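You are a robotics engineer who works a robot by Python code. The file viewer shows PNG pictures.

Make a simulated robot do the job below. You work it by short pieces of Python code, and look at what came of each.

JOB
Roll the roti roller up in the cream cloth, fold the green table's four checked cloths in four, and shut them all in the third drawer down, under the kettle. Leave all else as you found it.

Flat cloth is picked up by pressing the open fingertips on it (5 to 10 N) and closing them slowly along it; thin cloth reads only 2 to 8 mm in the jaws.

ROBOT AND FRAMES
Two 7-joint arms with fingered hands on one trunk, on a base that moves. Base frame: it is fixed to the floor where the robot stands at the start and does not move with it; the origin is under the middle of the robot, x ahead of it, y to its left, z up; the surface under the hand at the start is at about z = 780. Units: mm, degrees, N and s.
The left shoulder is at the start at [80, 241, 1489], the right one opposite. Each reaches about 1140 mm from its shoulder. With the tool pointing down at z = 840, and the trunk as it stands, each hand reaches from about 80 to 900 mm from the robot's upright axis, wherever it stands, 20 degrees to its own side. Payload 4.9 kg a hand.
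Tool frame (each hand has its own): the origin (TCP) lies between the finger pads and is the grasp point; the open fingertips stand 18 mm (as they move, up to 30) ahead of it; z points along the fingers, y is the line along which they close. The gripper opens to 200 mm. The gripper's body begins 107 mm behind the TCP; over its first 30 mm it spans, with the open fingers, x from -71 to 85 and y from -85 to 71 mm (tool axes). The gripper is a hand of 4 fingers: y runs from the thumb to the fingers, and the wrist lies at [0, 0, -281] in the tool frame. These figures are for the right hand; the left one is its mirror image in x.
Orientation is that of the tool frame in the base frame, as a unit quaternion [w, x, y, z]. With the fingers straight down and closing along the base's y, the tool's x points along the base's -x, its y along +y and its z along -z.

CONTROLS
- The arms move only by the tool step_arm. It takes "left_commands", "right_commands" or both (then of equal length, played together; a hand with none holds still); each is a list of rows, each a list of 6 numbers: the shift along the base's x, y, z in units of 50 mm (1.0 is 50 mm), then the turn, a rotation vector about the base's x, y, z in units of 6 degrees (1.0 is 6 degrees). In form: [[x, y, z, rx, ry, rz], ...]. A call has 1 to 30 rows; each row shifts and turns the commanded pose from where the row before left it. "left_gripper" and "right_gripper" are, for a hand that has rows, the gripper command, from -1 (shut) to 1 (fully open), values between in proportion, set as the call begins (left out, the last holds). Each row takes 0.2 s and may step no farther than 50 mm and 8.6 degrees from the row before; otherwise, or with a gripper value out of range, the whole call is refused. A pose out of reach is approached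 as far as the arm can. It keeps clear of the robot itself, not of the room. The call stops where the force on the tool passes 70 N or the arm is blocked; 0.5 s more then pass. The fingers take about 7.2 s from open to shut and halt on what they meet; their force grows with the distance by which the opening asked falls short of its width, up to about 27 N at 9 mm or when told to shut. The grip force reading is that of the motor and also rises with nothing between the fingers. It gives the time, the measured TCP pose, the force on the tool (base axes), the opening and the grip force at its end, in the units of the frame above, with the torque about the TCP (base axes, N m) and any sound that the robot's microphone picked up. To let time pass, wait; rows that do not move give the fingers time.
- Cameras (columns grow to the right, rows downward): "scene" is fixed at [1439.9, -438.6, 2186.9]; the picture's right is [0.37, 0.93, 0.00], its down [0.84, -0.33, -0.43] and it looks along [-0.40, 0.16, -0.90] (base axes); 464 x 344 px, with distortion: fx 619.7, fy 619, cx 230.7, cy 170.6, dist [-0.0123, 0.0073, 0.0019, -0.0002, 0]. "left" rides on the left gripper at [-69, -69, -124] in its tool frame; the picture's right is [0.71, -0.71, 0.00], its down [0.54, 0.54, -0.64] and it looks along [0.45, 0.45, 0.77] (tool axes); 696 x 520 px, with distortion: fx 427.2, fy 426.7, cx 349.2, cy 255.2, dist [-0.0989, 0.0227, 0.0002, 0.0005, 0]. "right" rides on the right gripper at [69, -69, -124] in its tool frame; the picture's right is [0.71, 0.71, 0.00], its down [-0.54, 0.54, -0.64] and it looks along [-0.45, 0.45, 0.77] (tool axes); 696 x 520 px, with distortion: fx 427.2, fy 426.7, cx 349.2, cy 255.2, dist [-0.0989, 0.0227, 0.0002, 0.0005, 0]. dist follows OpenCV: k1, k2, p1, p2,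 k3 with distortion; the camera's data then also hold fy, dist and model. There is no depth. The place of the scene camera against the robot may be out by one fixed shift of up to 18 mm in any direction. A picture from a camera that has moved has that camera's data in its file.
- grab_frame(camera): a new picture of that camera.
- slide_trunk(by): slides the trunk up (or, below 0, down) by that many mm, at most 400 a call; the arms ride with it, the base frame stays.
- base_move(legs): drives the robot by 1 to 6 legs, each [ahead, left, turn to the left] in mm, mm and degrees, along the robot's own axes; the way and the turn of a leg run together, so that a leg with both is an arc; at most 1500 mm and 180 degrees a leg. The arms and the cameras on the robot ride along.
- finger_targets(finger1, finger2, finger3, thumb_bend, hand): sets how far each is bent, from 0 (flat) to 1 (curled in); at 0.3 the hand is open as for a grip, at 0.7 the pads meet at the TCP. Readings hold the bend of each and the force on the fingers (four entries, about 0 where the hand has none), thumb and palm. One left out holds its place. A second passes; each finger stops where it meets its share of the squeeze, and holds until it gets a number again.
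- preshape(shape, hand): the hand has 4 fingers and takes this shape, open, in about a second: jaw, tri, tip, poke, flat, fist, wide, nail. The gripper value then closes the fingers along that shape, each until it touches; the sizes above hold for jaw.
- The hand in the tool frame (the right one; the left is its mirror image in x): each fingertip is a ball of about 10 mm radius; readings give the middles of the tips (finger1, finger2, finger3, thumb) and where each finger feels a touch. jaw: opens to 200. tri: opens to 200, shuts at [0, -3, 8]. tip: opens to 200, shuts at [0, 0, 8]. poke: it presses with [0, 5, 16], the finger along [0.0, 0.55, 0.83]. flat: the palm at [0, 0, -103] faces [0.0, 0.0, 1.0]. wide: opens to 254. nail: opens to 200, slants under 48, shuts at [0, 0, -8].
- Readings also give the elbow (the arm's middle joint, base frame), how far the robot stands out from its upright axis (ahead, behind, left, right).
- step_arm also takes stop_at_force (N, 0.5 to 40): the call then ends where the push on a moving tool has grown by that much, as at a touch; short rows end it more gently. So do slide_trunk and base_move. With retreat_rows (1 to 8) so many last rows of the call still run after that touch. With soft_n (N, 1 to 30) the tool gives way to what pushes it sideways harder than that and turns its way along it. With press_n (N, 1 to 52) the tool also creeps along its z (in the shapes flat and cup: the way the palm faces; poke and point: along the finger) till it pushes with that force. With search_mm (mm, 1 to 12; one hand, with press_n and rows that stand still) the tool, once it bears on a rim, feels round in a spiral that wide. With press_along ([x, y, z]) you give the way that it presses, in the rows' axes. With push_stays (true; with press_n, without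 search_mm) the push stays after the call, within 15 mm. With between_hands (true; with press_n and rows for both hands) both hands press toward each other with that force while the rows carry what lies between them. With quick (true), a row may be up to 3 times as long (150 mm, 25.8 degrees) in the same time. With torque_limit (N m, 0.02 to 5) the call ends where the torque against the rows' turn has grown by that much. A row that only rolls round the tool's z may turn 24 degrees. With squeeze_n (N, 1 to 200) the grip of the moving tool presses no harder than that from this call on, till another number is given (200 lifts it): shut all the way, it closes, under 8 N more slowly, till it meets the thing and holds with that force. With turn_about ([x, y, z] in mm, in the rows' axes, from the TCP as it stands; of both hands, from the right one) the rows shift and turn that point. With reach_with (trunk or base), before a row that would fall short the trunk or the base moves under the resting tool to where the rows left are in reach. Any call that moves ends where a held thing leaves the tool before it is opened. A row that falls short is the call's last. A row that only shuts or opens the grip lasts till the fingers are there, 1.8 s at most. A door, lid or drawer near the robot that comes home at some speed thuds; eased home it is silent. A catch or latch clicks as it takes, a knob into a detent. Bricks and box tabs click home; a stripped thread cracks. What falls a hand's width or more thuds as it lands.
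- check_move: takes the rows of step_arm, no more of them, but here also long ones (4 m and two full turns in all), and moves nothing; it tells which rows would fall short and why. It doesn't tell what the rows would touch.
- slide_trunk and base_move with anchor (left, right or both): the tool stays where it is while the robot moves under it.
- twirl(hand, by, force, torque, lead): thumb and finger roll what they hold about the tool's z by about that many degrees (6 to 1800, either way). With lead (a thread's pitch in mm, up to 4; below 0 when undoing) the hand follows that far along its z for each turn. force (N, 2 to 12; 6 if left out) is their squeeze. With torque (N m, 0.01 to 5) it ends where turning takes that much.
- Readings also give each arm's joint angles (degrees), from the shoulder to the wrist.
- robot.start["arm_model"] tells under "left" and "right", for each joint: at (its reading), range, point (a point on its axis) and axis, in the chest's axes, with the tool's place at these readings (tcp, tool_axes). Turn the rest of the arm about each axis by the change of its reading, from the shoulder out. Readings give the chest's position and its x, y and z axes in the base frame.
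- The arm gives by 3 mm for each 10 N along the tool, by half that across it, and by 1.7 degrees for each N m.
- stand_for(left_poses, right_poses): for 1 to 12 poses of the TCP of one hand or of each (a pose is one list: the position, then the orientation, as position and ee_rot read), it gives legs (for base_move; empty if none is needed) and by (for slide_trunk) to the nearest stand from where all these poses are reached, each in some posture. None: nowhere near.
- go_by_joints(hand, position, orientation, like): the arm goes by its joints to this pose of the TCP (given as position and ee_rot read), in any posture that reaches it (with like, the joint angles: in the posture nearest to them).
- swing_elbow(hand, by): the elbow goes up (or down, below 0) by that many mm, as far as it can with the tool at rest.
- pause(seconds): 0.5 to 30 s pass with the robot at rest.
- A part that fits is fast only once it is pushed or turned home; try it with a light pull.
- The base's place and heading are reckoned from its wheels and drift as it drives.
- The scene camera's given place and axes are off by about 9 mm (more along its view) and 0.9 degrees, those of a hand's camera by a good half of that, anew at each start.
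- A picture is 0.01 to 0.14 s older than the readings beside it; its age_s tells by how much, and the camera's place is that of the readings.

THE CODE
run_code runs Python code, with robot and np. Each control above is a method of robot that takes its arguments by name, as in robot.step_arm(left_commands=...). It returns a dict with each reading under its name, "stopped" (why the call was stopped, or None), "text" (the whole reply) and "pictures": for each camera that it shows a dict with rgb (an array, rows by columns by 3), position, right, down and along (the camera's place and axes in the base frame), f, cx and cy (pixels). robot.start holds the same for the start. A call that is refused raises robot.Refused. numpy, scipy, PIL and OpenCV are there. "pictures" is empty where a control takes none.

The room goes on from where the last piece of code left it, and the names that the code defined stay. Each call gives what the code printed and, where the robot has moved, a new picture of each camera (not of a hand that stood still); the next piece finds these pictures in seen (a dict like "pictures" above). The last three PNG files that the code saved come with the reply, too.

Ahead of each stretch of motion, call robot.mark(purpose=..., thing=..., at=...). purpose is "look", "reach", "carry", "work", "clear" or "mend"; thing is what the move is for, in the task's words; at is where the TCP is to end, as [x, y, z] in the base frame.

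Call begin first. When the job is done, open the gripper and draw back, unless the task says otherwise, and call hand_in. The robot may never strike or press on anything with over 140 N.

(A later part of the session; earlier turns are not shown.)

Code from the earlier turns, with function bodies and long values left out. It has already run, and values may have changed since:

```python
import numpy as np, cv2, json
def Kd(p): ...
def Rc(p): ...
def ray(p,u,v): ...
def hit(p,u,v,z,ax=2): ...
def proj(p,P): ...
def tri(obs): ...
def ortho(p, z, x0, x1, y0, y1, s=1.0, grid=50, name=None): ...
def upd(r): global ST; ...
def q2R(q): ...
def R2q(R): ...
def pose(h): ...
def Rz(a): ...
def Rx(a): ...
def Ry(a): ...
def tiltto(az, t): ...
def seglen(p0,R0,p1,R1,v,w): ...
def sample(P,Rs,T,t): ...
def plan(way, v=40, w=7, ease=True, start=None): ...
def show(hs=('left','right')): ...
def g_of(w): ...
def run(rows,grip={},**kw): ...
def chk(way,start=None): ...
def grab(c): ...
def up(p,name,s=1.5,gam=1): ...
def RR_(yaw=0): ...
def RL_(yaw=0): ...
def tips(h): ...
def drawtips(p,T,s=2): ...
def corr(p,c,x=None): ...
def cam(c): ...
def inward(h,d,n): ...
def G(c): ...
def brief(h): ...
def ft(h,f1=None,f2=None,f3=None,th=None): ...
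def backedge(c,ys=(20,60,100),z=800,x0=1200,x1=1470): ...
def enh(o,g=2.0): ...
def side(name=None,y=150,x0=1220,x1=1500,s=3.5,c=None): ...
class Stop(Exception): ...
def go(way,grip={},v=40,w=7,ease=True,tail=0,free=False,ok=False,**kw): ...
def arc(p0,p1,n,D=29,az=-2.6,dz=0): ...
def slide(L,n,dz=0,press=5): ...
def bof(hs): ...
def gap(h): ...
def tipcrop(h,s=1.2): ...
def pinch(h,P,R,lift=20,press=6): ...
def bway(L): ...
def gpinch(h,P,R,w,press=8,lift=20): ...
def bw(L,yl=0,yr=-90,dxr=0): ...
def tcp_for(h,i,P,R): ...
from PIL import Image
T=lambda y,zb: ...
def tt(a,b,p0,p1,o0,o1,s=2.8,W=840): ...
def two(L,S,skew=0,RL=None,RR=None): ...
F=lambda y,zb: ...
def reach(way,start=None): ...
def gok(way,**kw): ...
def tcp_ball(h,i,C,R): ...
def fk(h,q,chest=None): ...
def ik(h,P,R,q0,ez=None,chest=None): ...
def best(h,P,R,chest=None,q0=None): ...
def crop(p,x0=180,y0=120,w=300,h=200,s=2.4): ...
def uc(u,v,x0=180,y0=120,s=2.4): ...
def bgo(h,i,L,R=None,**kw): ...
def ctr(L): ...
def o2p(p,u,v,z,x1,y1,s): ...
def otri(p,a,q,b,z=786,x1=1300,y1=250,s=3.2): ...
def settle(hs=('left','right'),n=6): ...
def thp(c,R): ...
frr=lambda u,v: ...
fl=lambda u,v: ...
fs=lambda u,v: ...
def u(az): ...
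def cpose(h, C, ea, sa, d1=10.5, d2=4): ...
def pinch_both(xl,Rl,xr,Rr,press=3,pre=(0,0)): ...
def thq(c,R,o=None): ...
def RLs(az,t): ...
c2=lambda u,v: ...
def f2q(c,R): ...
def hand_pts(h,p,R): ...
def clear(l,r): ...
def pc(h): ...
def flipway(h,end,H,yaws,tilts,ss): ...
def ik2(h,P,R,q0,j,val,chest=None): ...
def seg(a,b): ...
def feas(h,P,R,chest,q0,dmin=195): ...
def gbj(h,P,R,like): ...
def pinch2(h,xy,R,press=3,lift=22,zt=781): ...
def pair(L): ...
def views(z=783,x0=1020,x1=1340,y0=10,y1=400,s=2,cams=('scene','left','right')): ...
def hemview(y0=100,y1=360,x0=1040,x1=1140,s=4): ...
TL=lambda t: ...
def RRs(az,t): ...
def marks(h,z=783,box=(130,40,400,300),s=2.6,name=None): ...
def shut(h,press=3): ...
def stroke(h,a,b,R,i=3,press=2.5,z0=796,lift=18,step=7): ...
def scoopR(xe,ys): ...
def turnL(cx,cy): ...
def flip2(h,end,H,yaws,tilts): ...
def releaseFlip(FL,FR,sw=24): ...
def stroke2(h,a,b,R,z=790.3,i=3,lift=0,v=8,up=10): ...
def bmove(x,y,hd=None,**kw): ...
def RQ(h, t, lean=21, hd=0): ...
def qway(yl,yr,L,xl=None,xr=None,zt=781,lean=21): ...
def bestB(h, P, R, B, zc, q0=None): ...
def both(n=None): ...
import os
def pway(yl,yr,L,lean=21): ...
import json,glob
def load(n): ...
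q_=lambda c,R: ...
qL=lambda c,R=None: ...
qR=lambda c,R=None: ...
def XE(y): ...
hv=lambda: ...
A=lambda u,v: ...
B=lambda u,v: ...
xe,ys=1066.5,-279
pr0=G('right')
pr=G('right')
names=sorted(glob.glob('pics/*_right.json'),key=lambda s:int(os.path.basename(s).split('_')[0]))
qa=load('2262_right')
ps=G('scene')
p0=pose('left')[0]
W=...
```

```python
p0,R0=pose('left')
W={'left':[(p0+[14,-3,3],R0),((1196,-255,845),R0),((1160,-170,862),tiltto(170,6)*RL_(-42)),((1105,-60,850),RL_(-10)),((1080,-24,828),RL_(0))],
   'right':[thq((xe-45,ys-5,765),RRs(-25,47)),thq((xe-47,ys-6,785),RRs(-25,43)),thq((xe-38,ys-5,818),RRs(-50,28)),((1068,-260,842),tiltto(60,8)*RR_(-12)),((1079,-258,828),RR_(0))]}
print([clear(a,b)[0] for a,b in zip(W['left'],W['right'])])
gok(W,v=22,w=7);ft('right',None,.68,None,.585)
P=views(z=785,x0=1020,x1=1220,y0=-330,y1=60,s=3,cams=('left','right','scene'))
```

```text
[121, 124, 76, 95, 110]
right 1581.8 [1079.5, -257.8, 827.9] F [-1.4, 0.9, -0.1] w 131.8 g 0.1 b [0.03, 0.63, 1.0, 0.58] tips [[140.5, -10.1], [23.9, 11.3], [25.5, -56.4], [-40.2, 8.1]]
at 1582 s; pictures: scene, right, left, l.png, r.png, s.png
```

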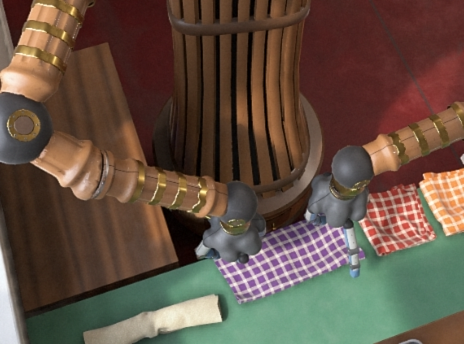

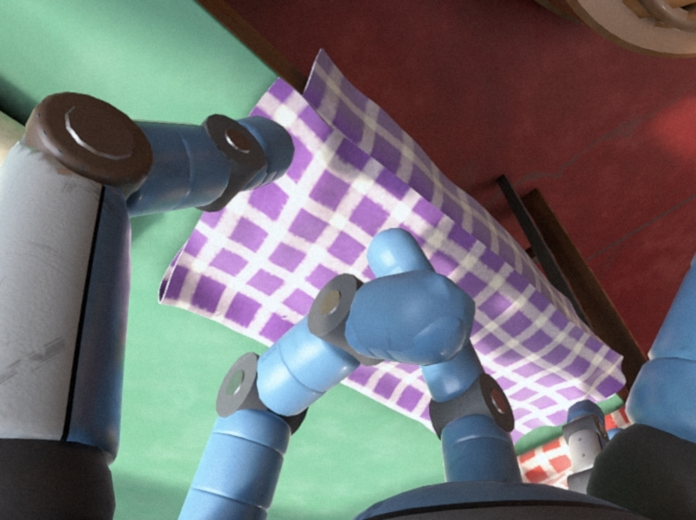

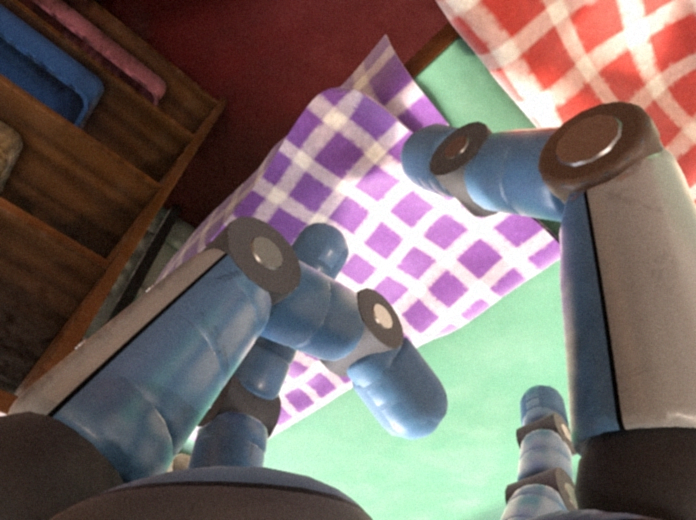

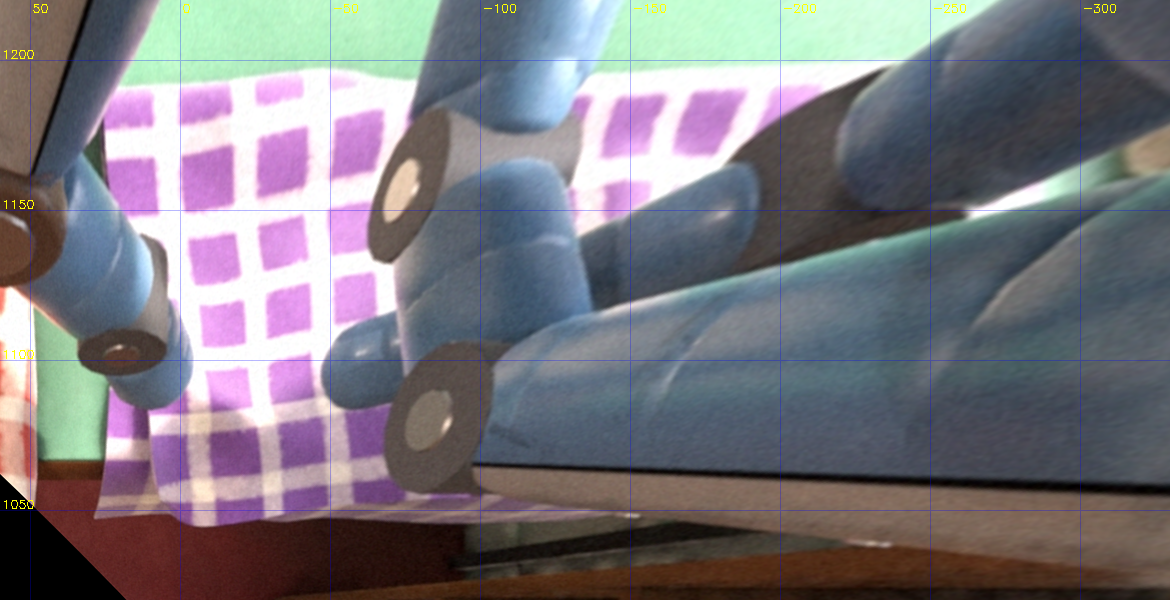

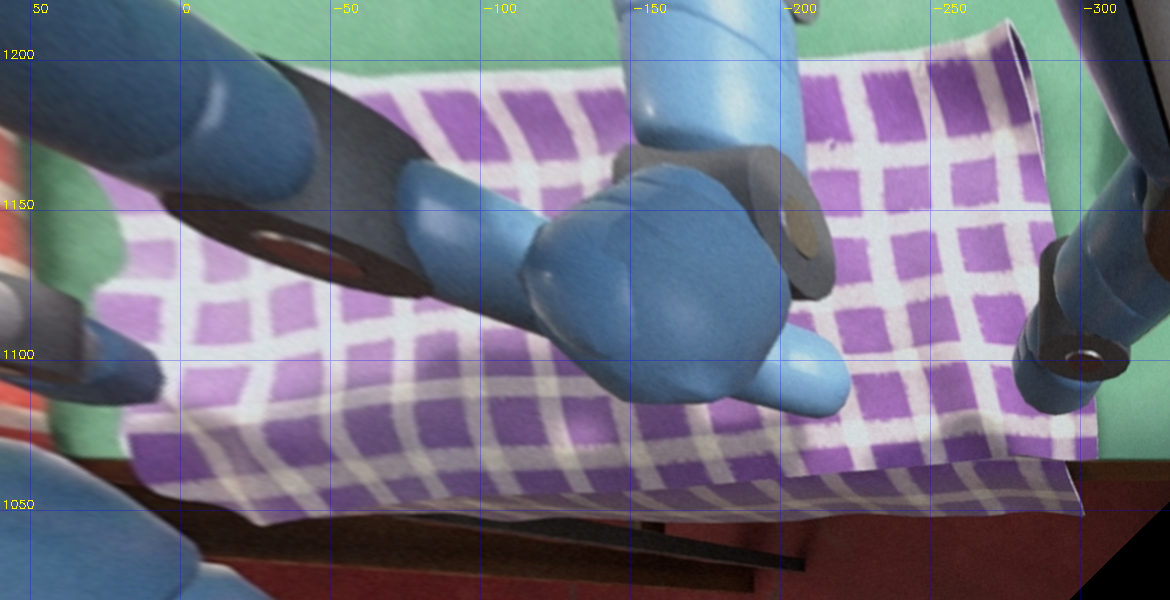

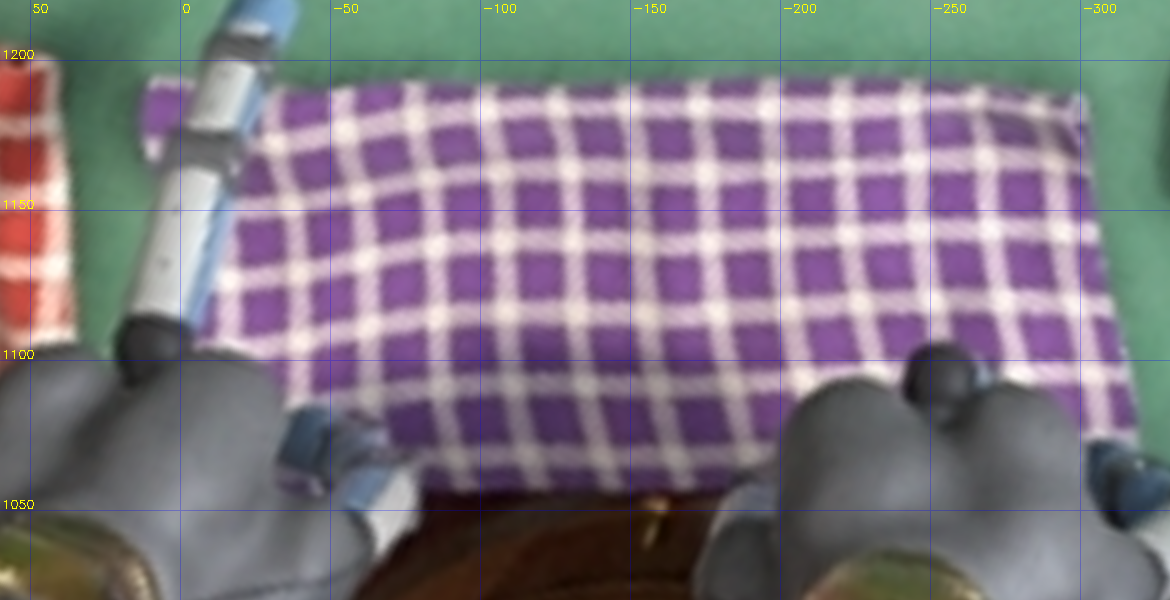

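```python
robot.mark(purpose='mend',thing='purple checked cloth',at=[1079,-260,802])
ft('right',None,.68,None,.585)
xy,R=cpose('right',(1067,-305),91,7,d1=12.5,d2=5);print(xy)
a=pinch2('right',xy,R,lift=18,zt=782)
xy=np.array([1079,-33.]);R=RL_(0)
b=pinch2('left',xy,R,lift=18,zt=782)
Image.fromarray(np.vstack([a,b])).save('o.png')
```

```text
right 1582.7 [1079.5, -257.8, 827.9] F [-1.4, 0.9, -0.2] w 131.8 g 0.0 b [0.03, 0.68, 1.0, 0.58] tips [[140.5, -10.1], [15.0, 8.9], [25.5, -56.4], [-40.2, 8.1]] 
[1078.7 -258.4]
right 1584.9 [1078.5, -257.9, 801.1] F [0.3, -0.3, 1.6] w 131.8 g 0.1 b [0.03, 0.68, 1.0, 0.58] tips [[140.5, -10.1], [14.0, 8.2], [25.5, -56.4], [-40.2, 8.1]] 
right 1586.1 [1079.3, -258.1, 801.0] F [-0.2, -0.3, 2.4] w 126.7 g 0.0 b [0.03, 0.69, 1.0, 0.7] tips [[140.5, -10.1], [14.0, 8.2], [25.5, -56.4], [-14.8, 8.3]] 
right 1587.3 [1078.9, -257.9, 800.4] F [-0.9, 0.3, 0.6] w 126.0 g 0.1 b [0.03, 0.69, 1.0, 0.7] tips [[140.5, -10.1], [13.9, 6.9], [25.5, -56.4], [-7.1, 5.6]] 
gap 20.431837900688226
left 1591.5 [1078.8, -32.7, 800.1] F [0.3, -2.2, 2.0] w 65.5 g 0.1 b [1.0, 0.69, 0.0, 0.58] tips [[25.9, -57.2], [14.8, 7.6], [139.1, -10.5], [-39.8, 7.8]] 
left 1592.8 [1079.2, -32.5, 800.2] F [0.5, -1.6, 2.1] w 56.9 g 0.1 b [1.0, 0.68, 0.0, 0.7] tips [[25.9, -57.2], [14.8, 7.6], [139.1, -10.5], [-14.6, 8.4]] 
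left 1594.0 [1079.2, -32.5, 799.6] F [-0.3, -0.5, 1.4] w 52.9 g 0.0 b [1.0, 0.69, 0.0, 0.7] tips [[25.9, -57.2], [13.4, 7.4], [139.1, -10.5], [-6.3, 4.2]] 
gap 19.97047821160024
at 1595 s; pictures: scene, right, left, o.png
```

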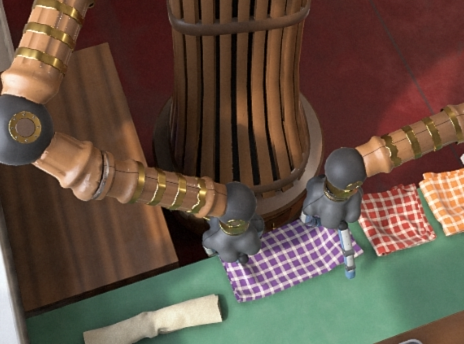

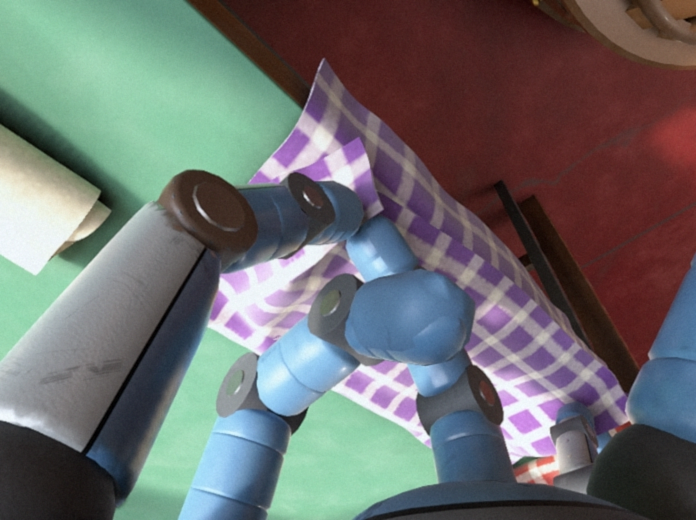

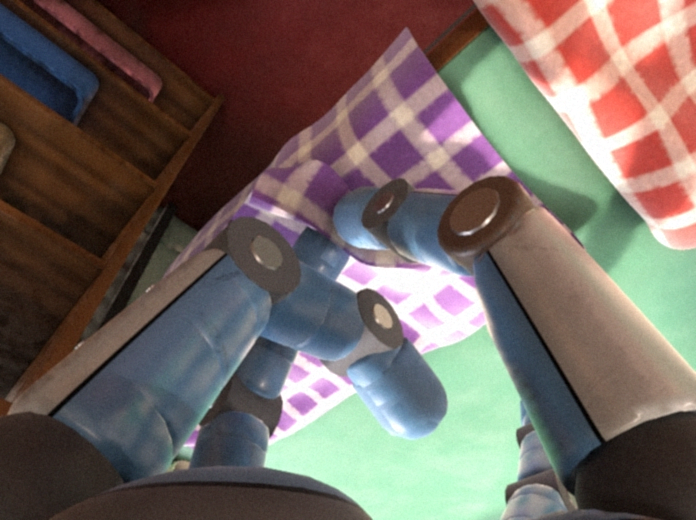

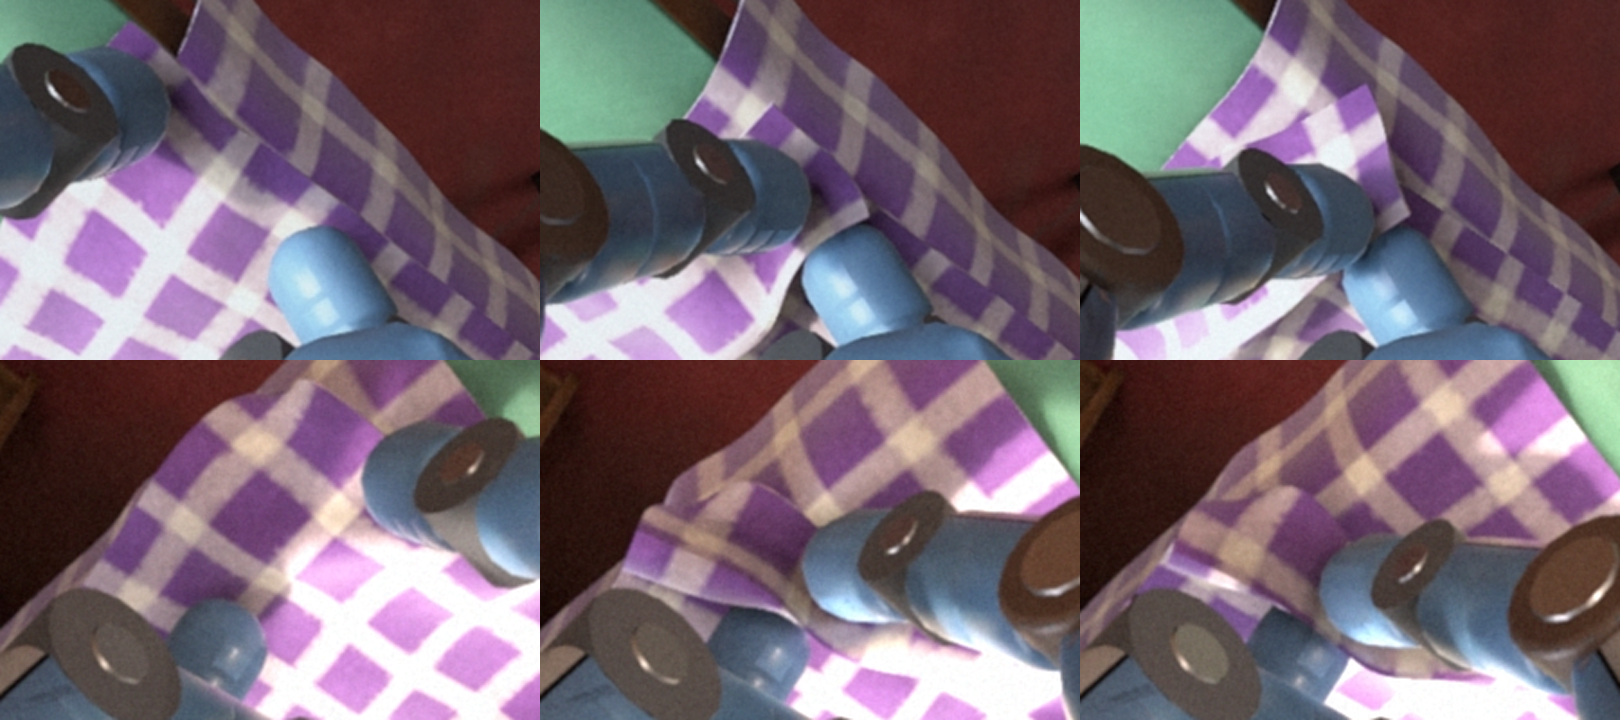

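```python
robot.mark(purpose='mend',thing='purple checked cloth',at=[1295,-24,844])
yc=-138
W={'left':[((1108,-29,845),RL_(0)),((1160,-26,878),RL_(0)),((1215,-24,884),RL_(0)),((1262,-23,862),RL_(0)),((1285,-23,845),RL_(0))],
   'right':[((1104,-256,852),RR_(0)),((1160,-253,890),RR_(0)),((1222,-251,896),RR_(0)),((1278,-250,868),RR_(0)),((1305,-250,845),RR_(0))]}
gok(W,v=18);print(gap('left'),gap('right'));fr=[hv()]
gok({'left':[((1295,-23,844),None)],'right':[((1315,-250,844),None)]},v=6);fr.append(hv())
Image.fromarray(np.vstack(fr)).save('s.png');print(gap('left'),gap('right'))
```

```text
19.97047821160024 20.431837900688226
19.97047821160024 20.431837900688226
at 1601 s; pictures: scene, right, left, s.png
```

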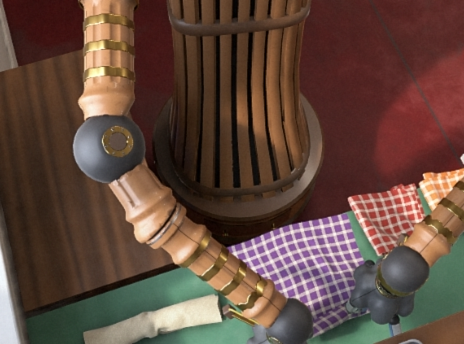

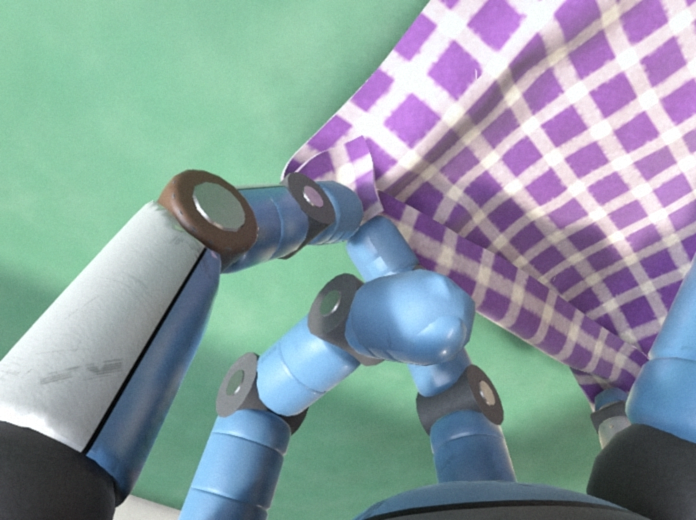

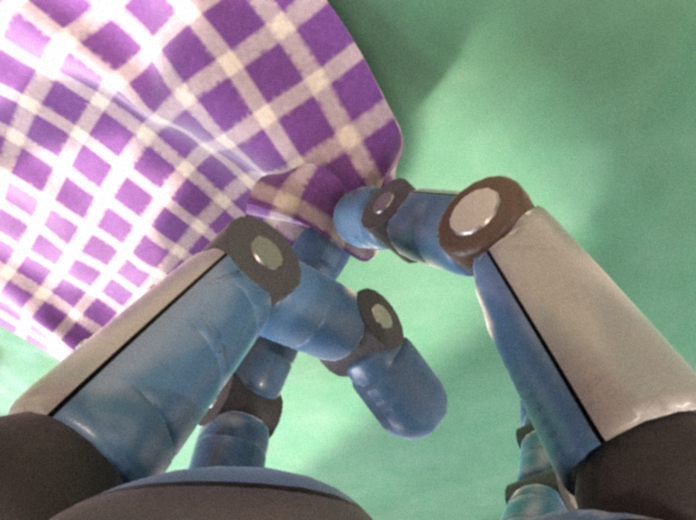

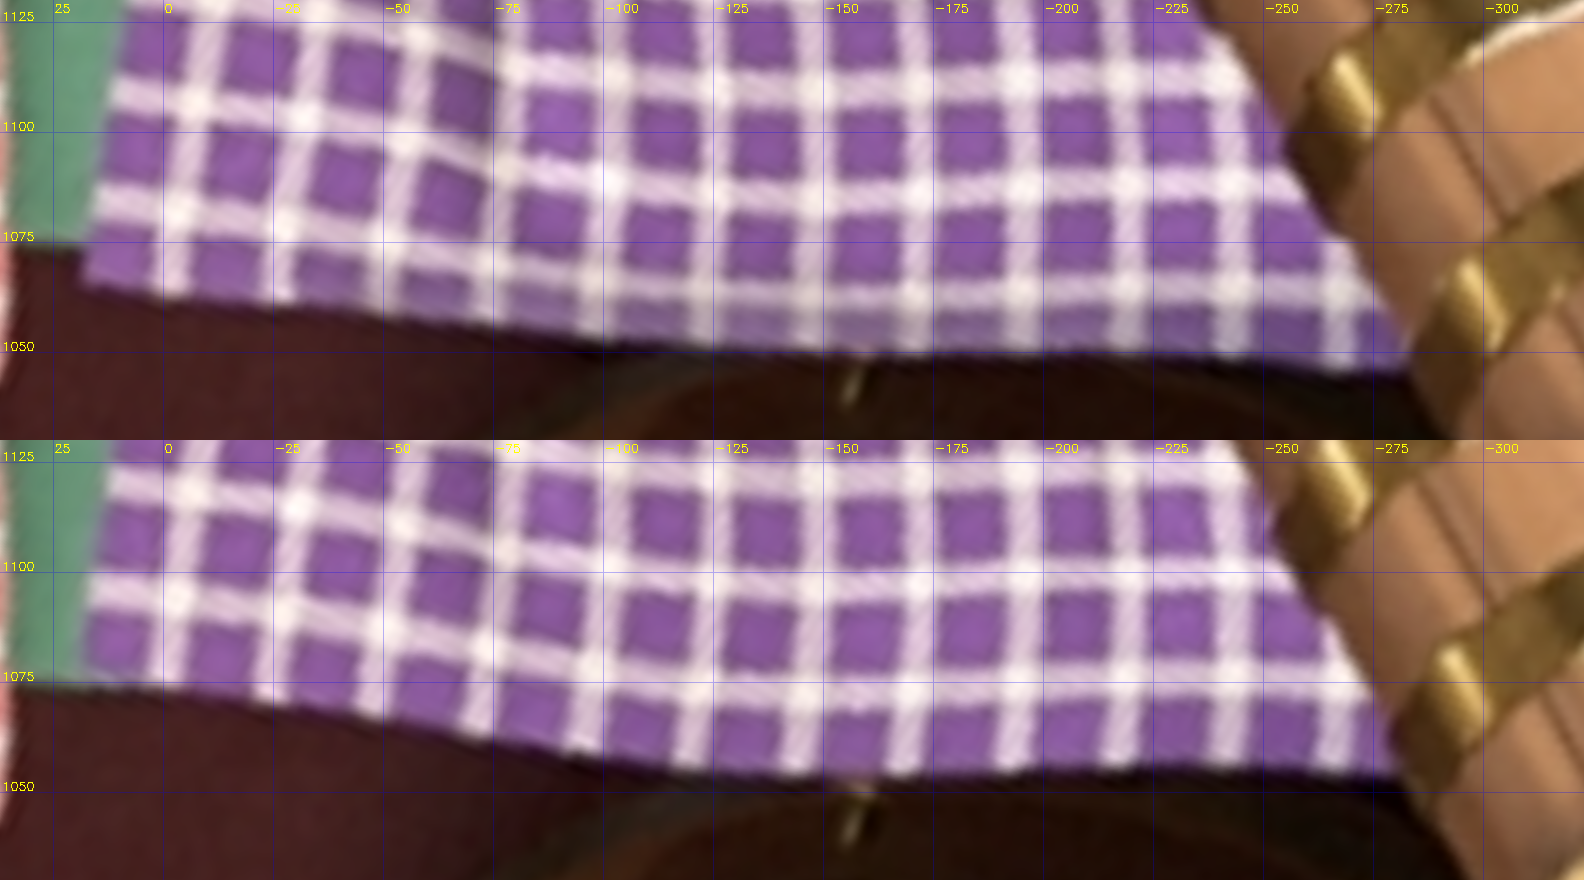

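```python
robot.mark(purpose='mend',thing='purple checked cloth',at=[1265,-27,844])
yl,yr=-27,-254
def lay(L,d):
    return {'left':[((x-dx,yl,z-dz),RL_(0)) for (x,z),(dx,dz) in zip(L,d)],'right':[((x,yr,z),RR_(0)) for x,z in L]}
gok(lay([(1270,900),(1190,995),(1100,1075),(1035,1090),(1012,1050)],[(18,10),(12,18),(4,24),(0,24),(0,24)]),v=26);print(gap('left'),gap('right'))
upd(robot.pause(seconds=.6))
gok(lay([(1065,1028),(1120,993),(1180,933),(1235,874),(1268,850),(1292,844)],[(4,22),(10,20),(17,14),(23,6),(26,1),(28,0)]),v=20);print(gap('left'),gap('right'))
Image.fromarray(hv()).save('s.png')
```

```text
19.97047821160024 20.431837900688226
19.97047821160024 20.431837900688226
at 1611 s; pictures: scene, right, left, s.png
```

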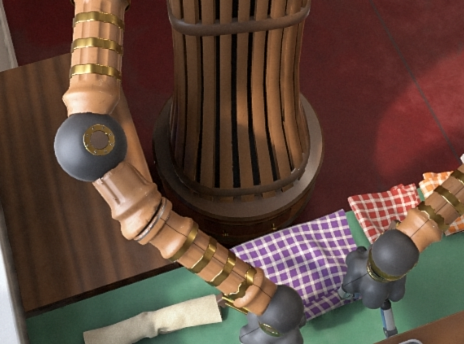

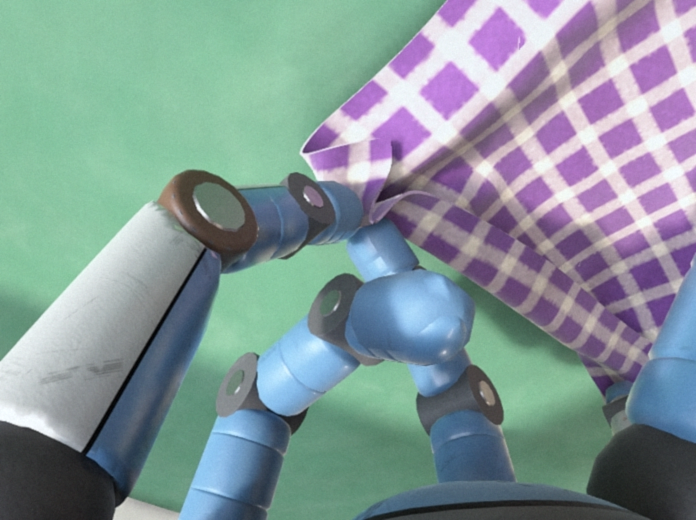

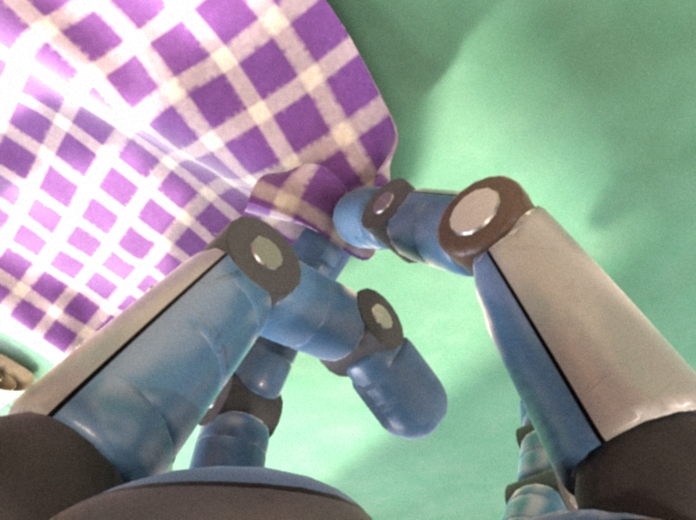

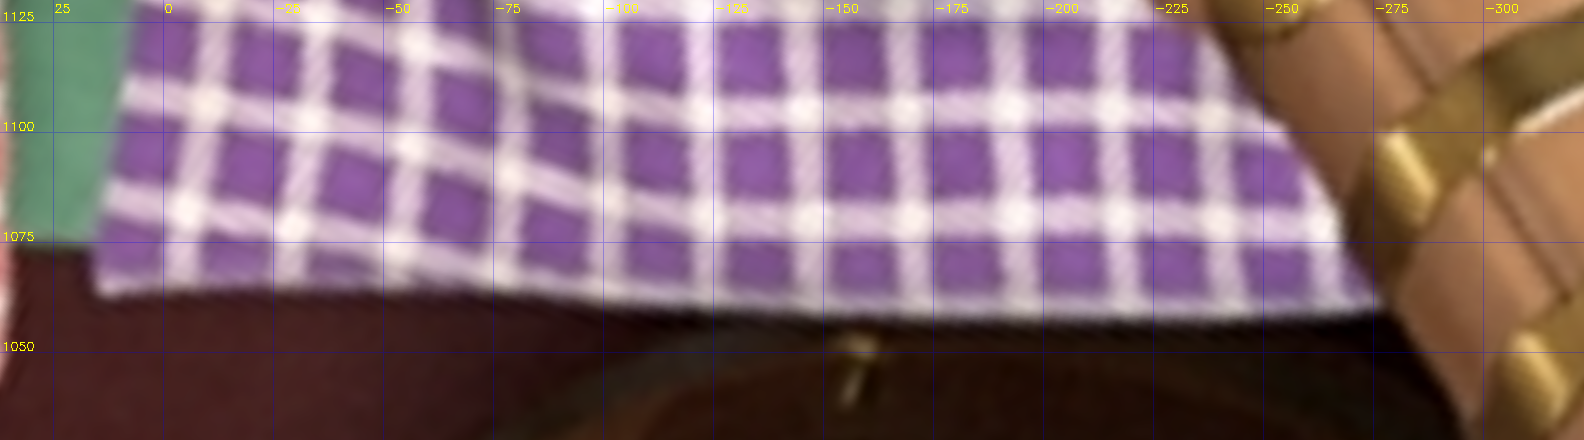

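```python
fr=[]
gok({'left':[((1269,yl,844),None)],'right':[((1312,yr,844),None)]},v=6);fr.append(hv())
Image.fromarray(np.vstack(fr)).save('s.png');print(gap('left'),gap('right'))
```

```text
19.97047821160024 20.431837900688226
at 1614 s; pictures: scene, right, left, s.png
```

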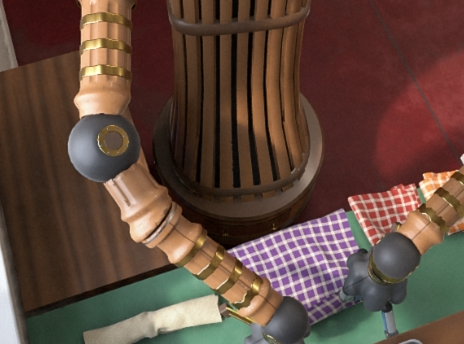

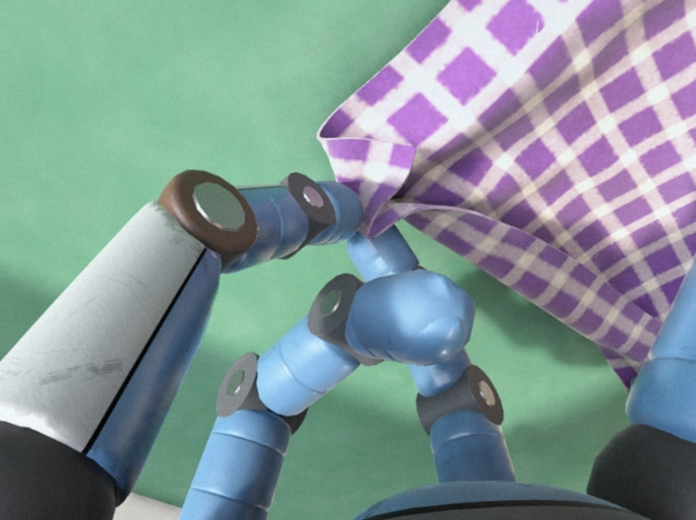

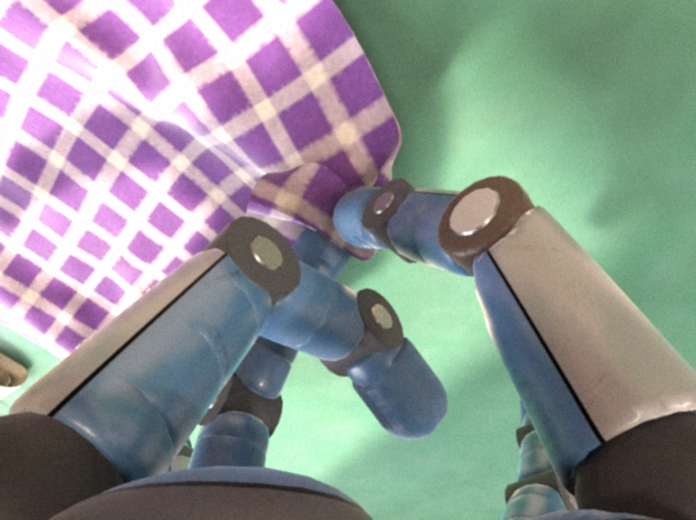

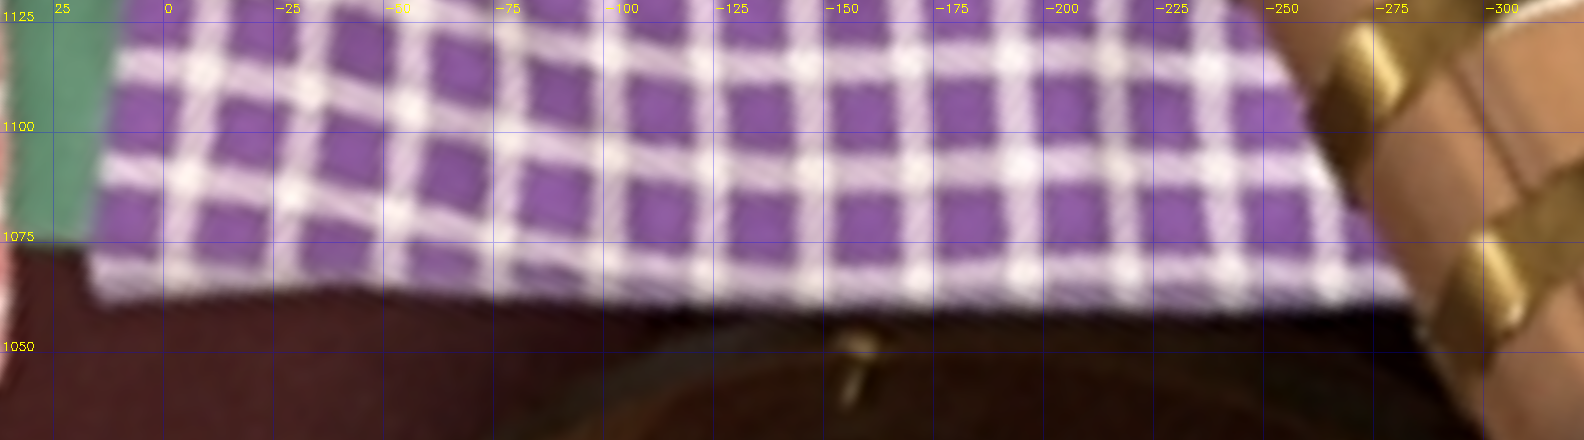

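```python
gok({'right':[((1330,yr+1,843),None)]},v=6)
Image.fromarray(hv()).save('s.png');print(gap('left'),gap('right'));Image.fromarray(crop(G('right'),270,110,200,160,4)).save('r.png')
```

```text
19.97047821160024 20.431837900688226
at 1616 s; pictures: scene, right, s.png, r.png
```

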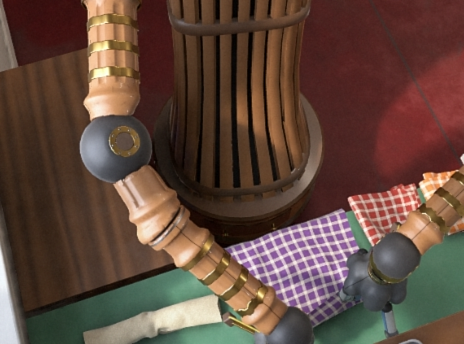

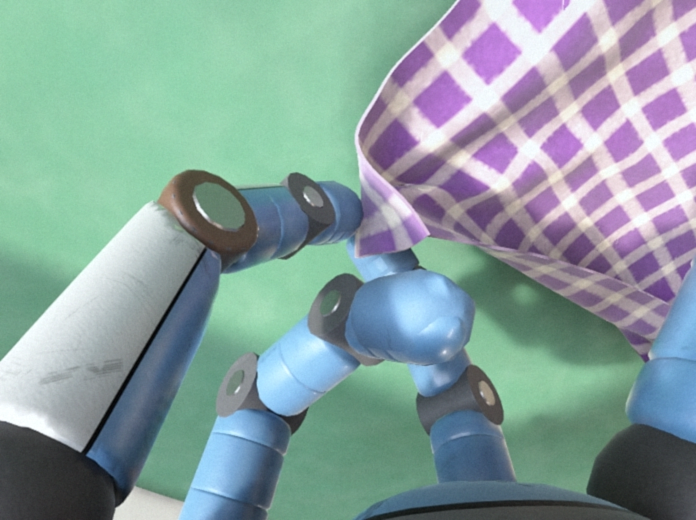

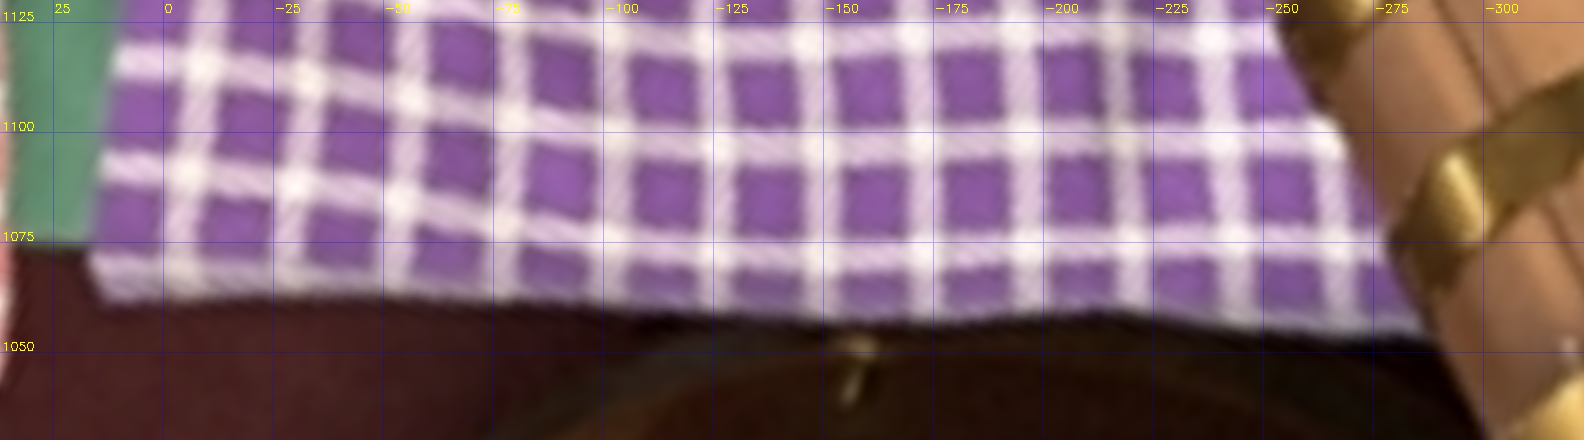

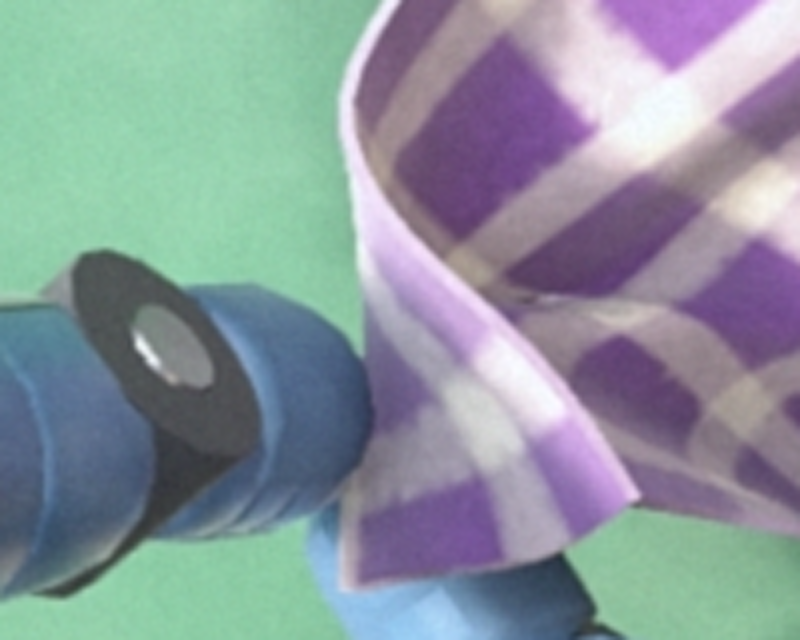

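```python
gok({'right':[((1344,yr+3,842),None)],'left':[((1271,yl,844),None)]},v=6)
Image.fromarray(hv()).save('s.png');print(gap('left'),gap('right'));Image.fromarray(crop(G('right'),270,110,200,160,4)).save('r.png')
```

```text
19.97047821160024 20.431837900688226
at 1618 s; pictures: scene, right, s.png, r.png
```

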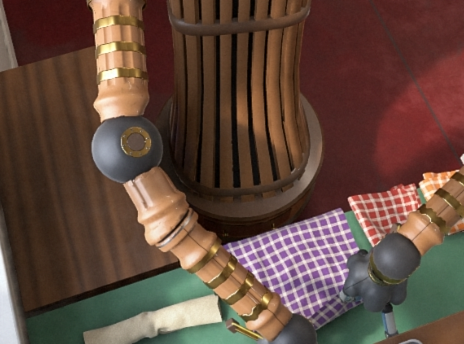

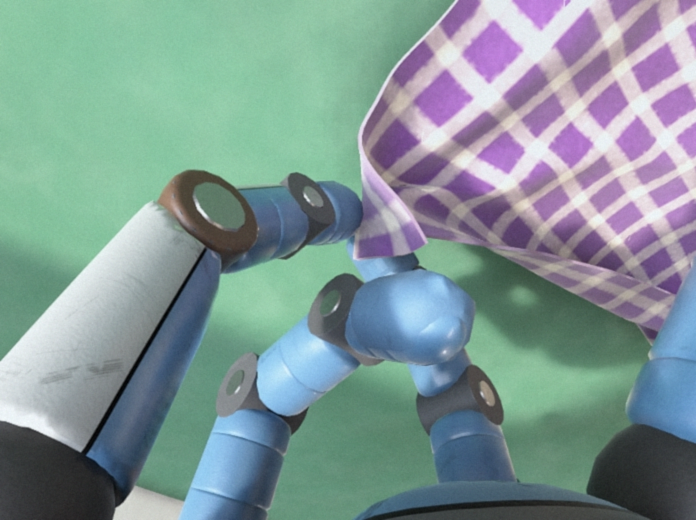

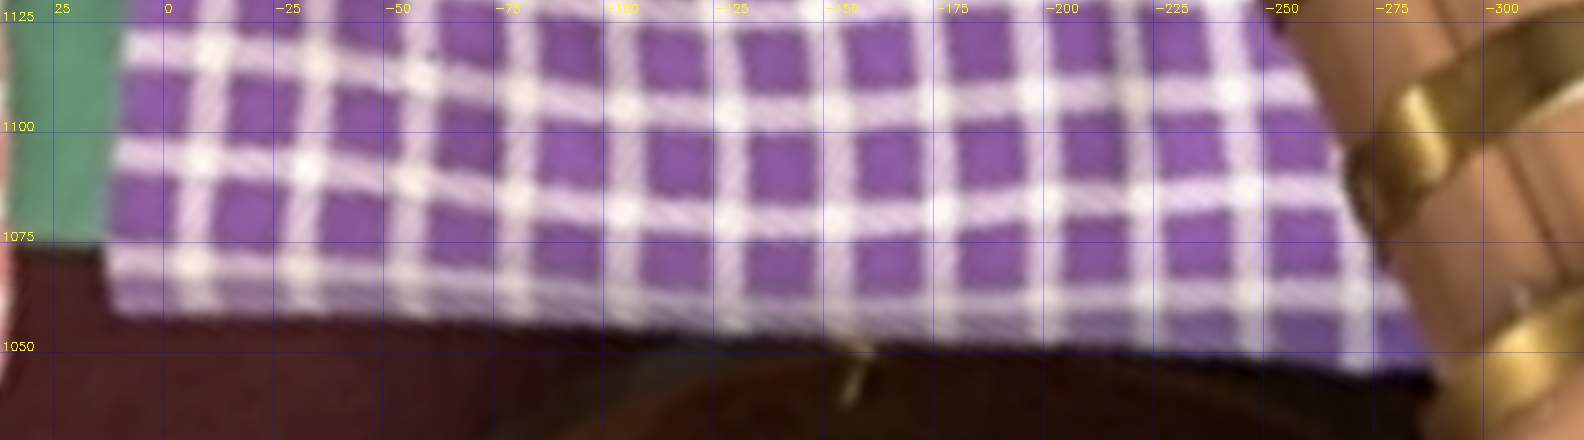

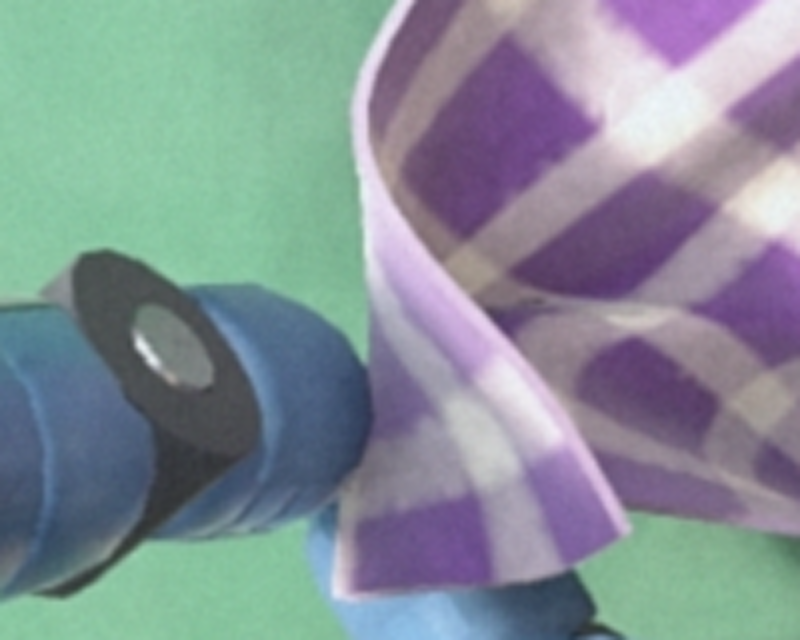

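```python
robot.mark(purpose='work',thing='purple checked cloth',at=[1078,-21,802])
W={'left':[((x,y,z),RL_(0)) for x,y,z in [(1250,-25,870),(1208,-23,880),(1160,-22,862),(1122,-21,836),(1100,-21,818)]],
   'right':[((x,y,z),RR_(0)) for x,y,z in [(1296,-250,882),(1222,-249,900),(1154,-248,876),(1106,-247,842),(1080,-247,820)]]}
gok(W,v=18);print(gap('left'),gap('right'))
P=views(x0=1020,x1=1260,y0=-340,y1=50,s=2.6)
```

```text
19.97047821160024 20.431837900688226
at 1623 s; pictures: scene, right, left, s.png, l.png, r.png
```

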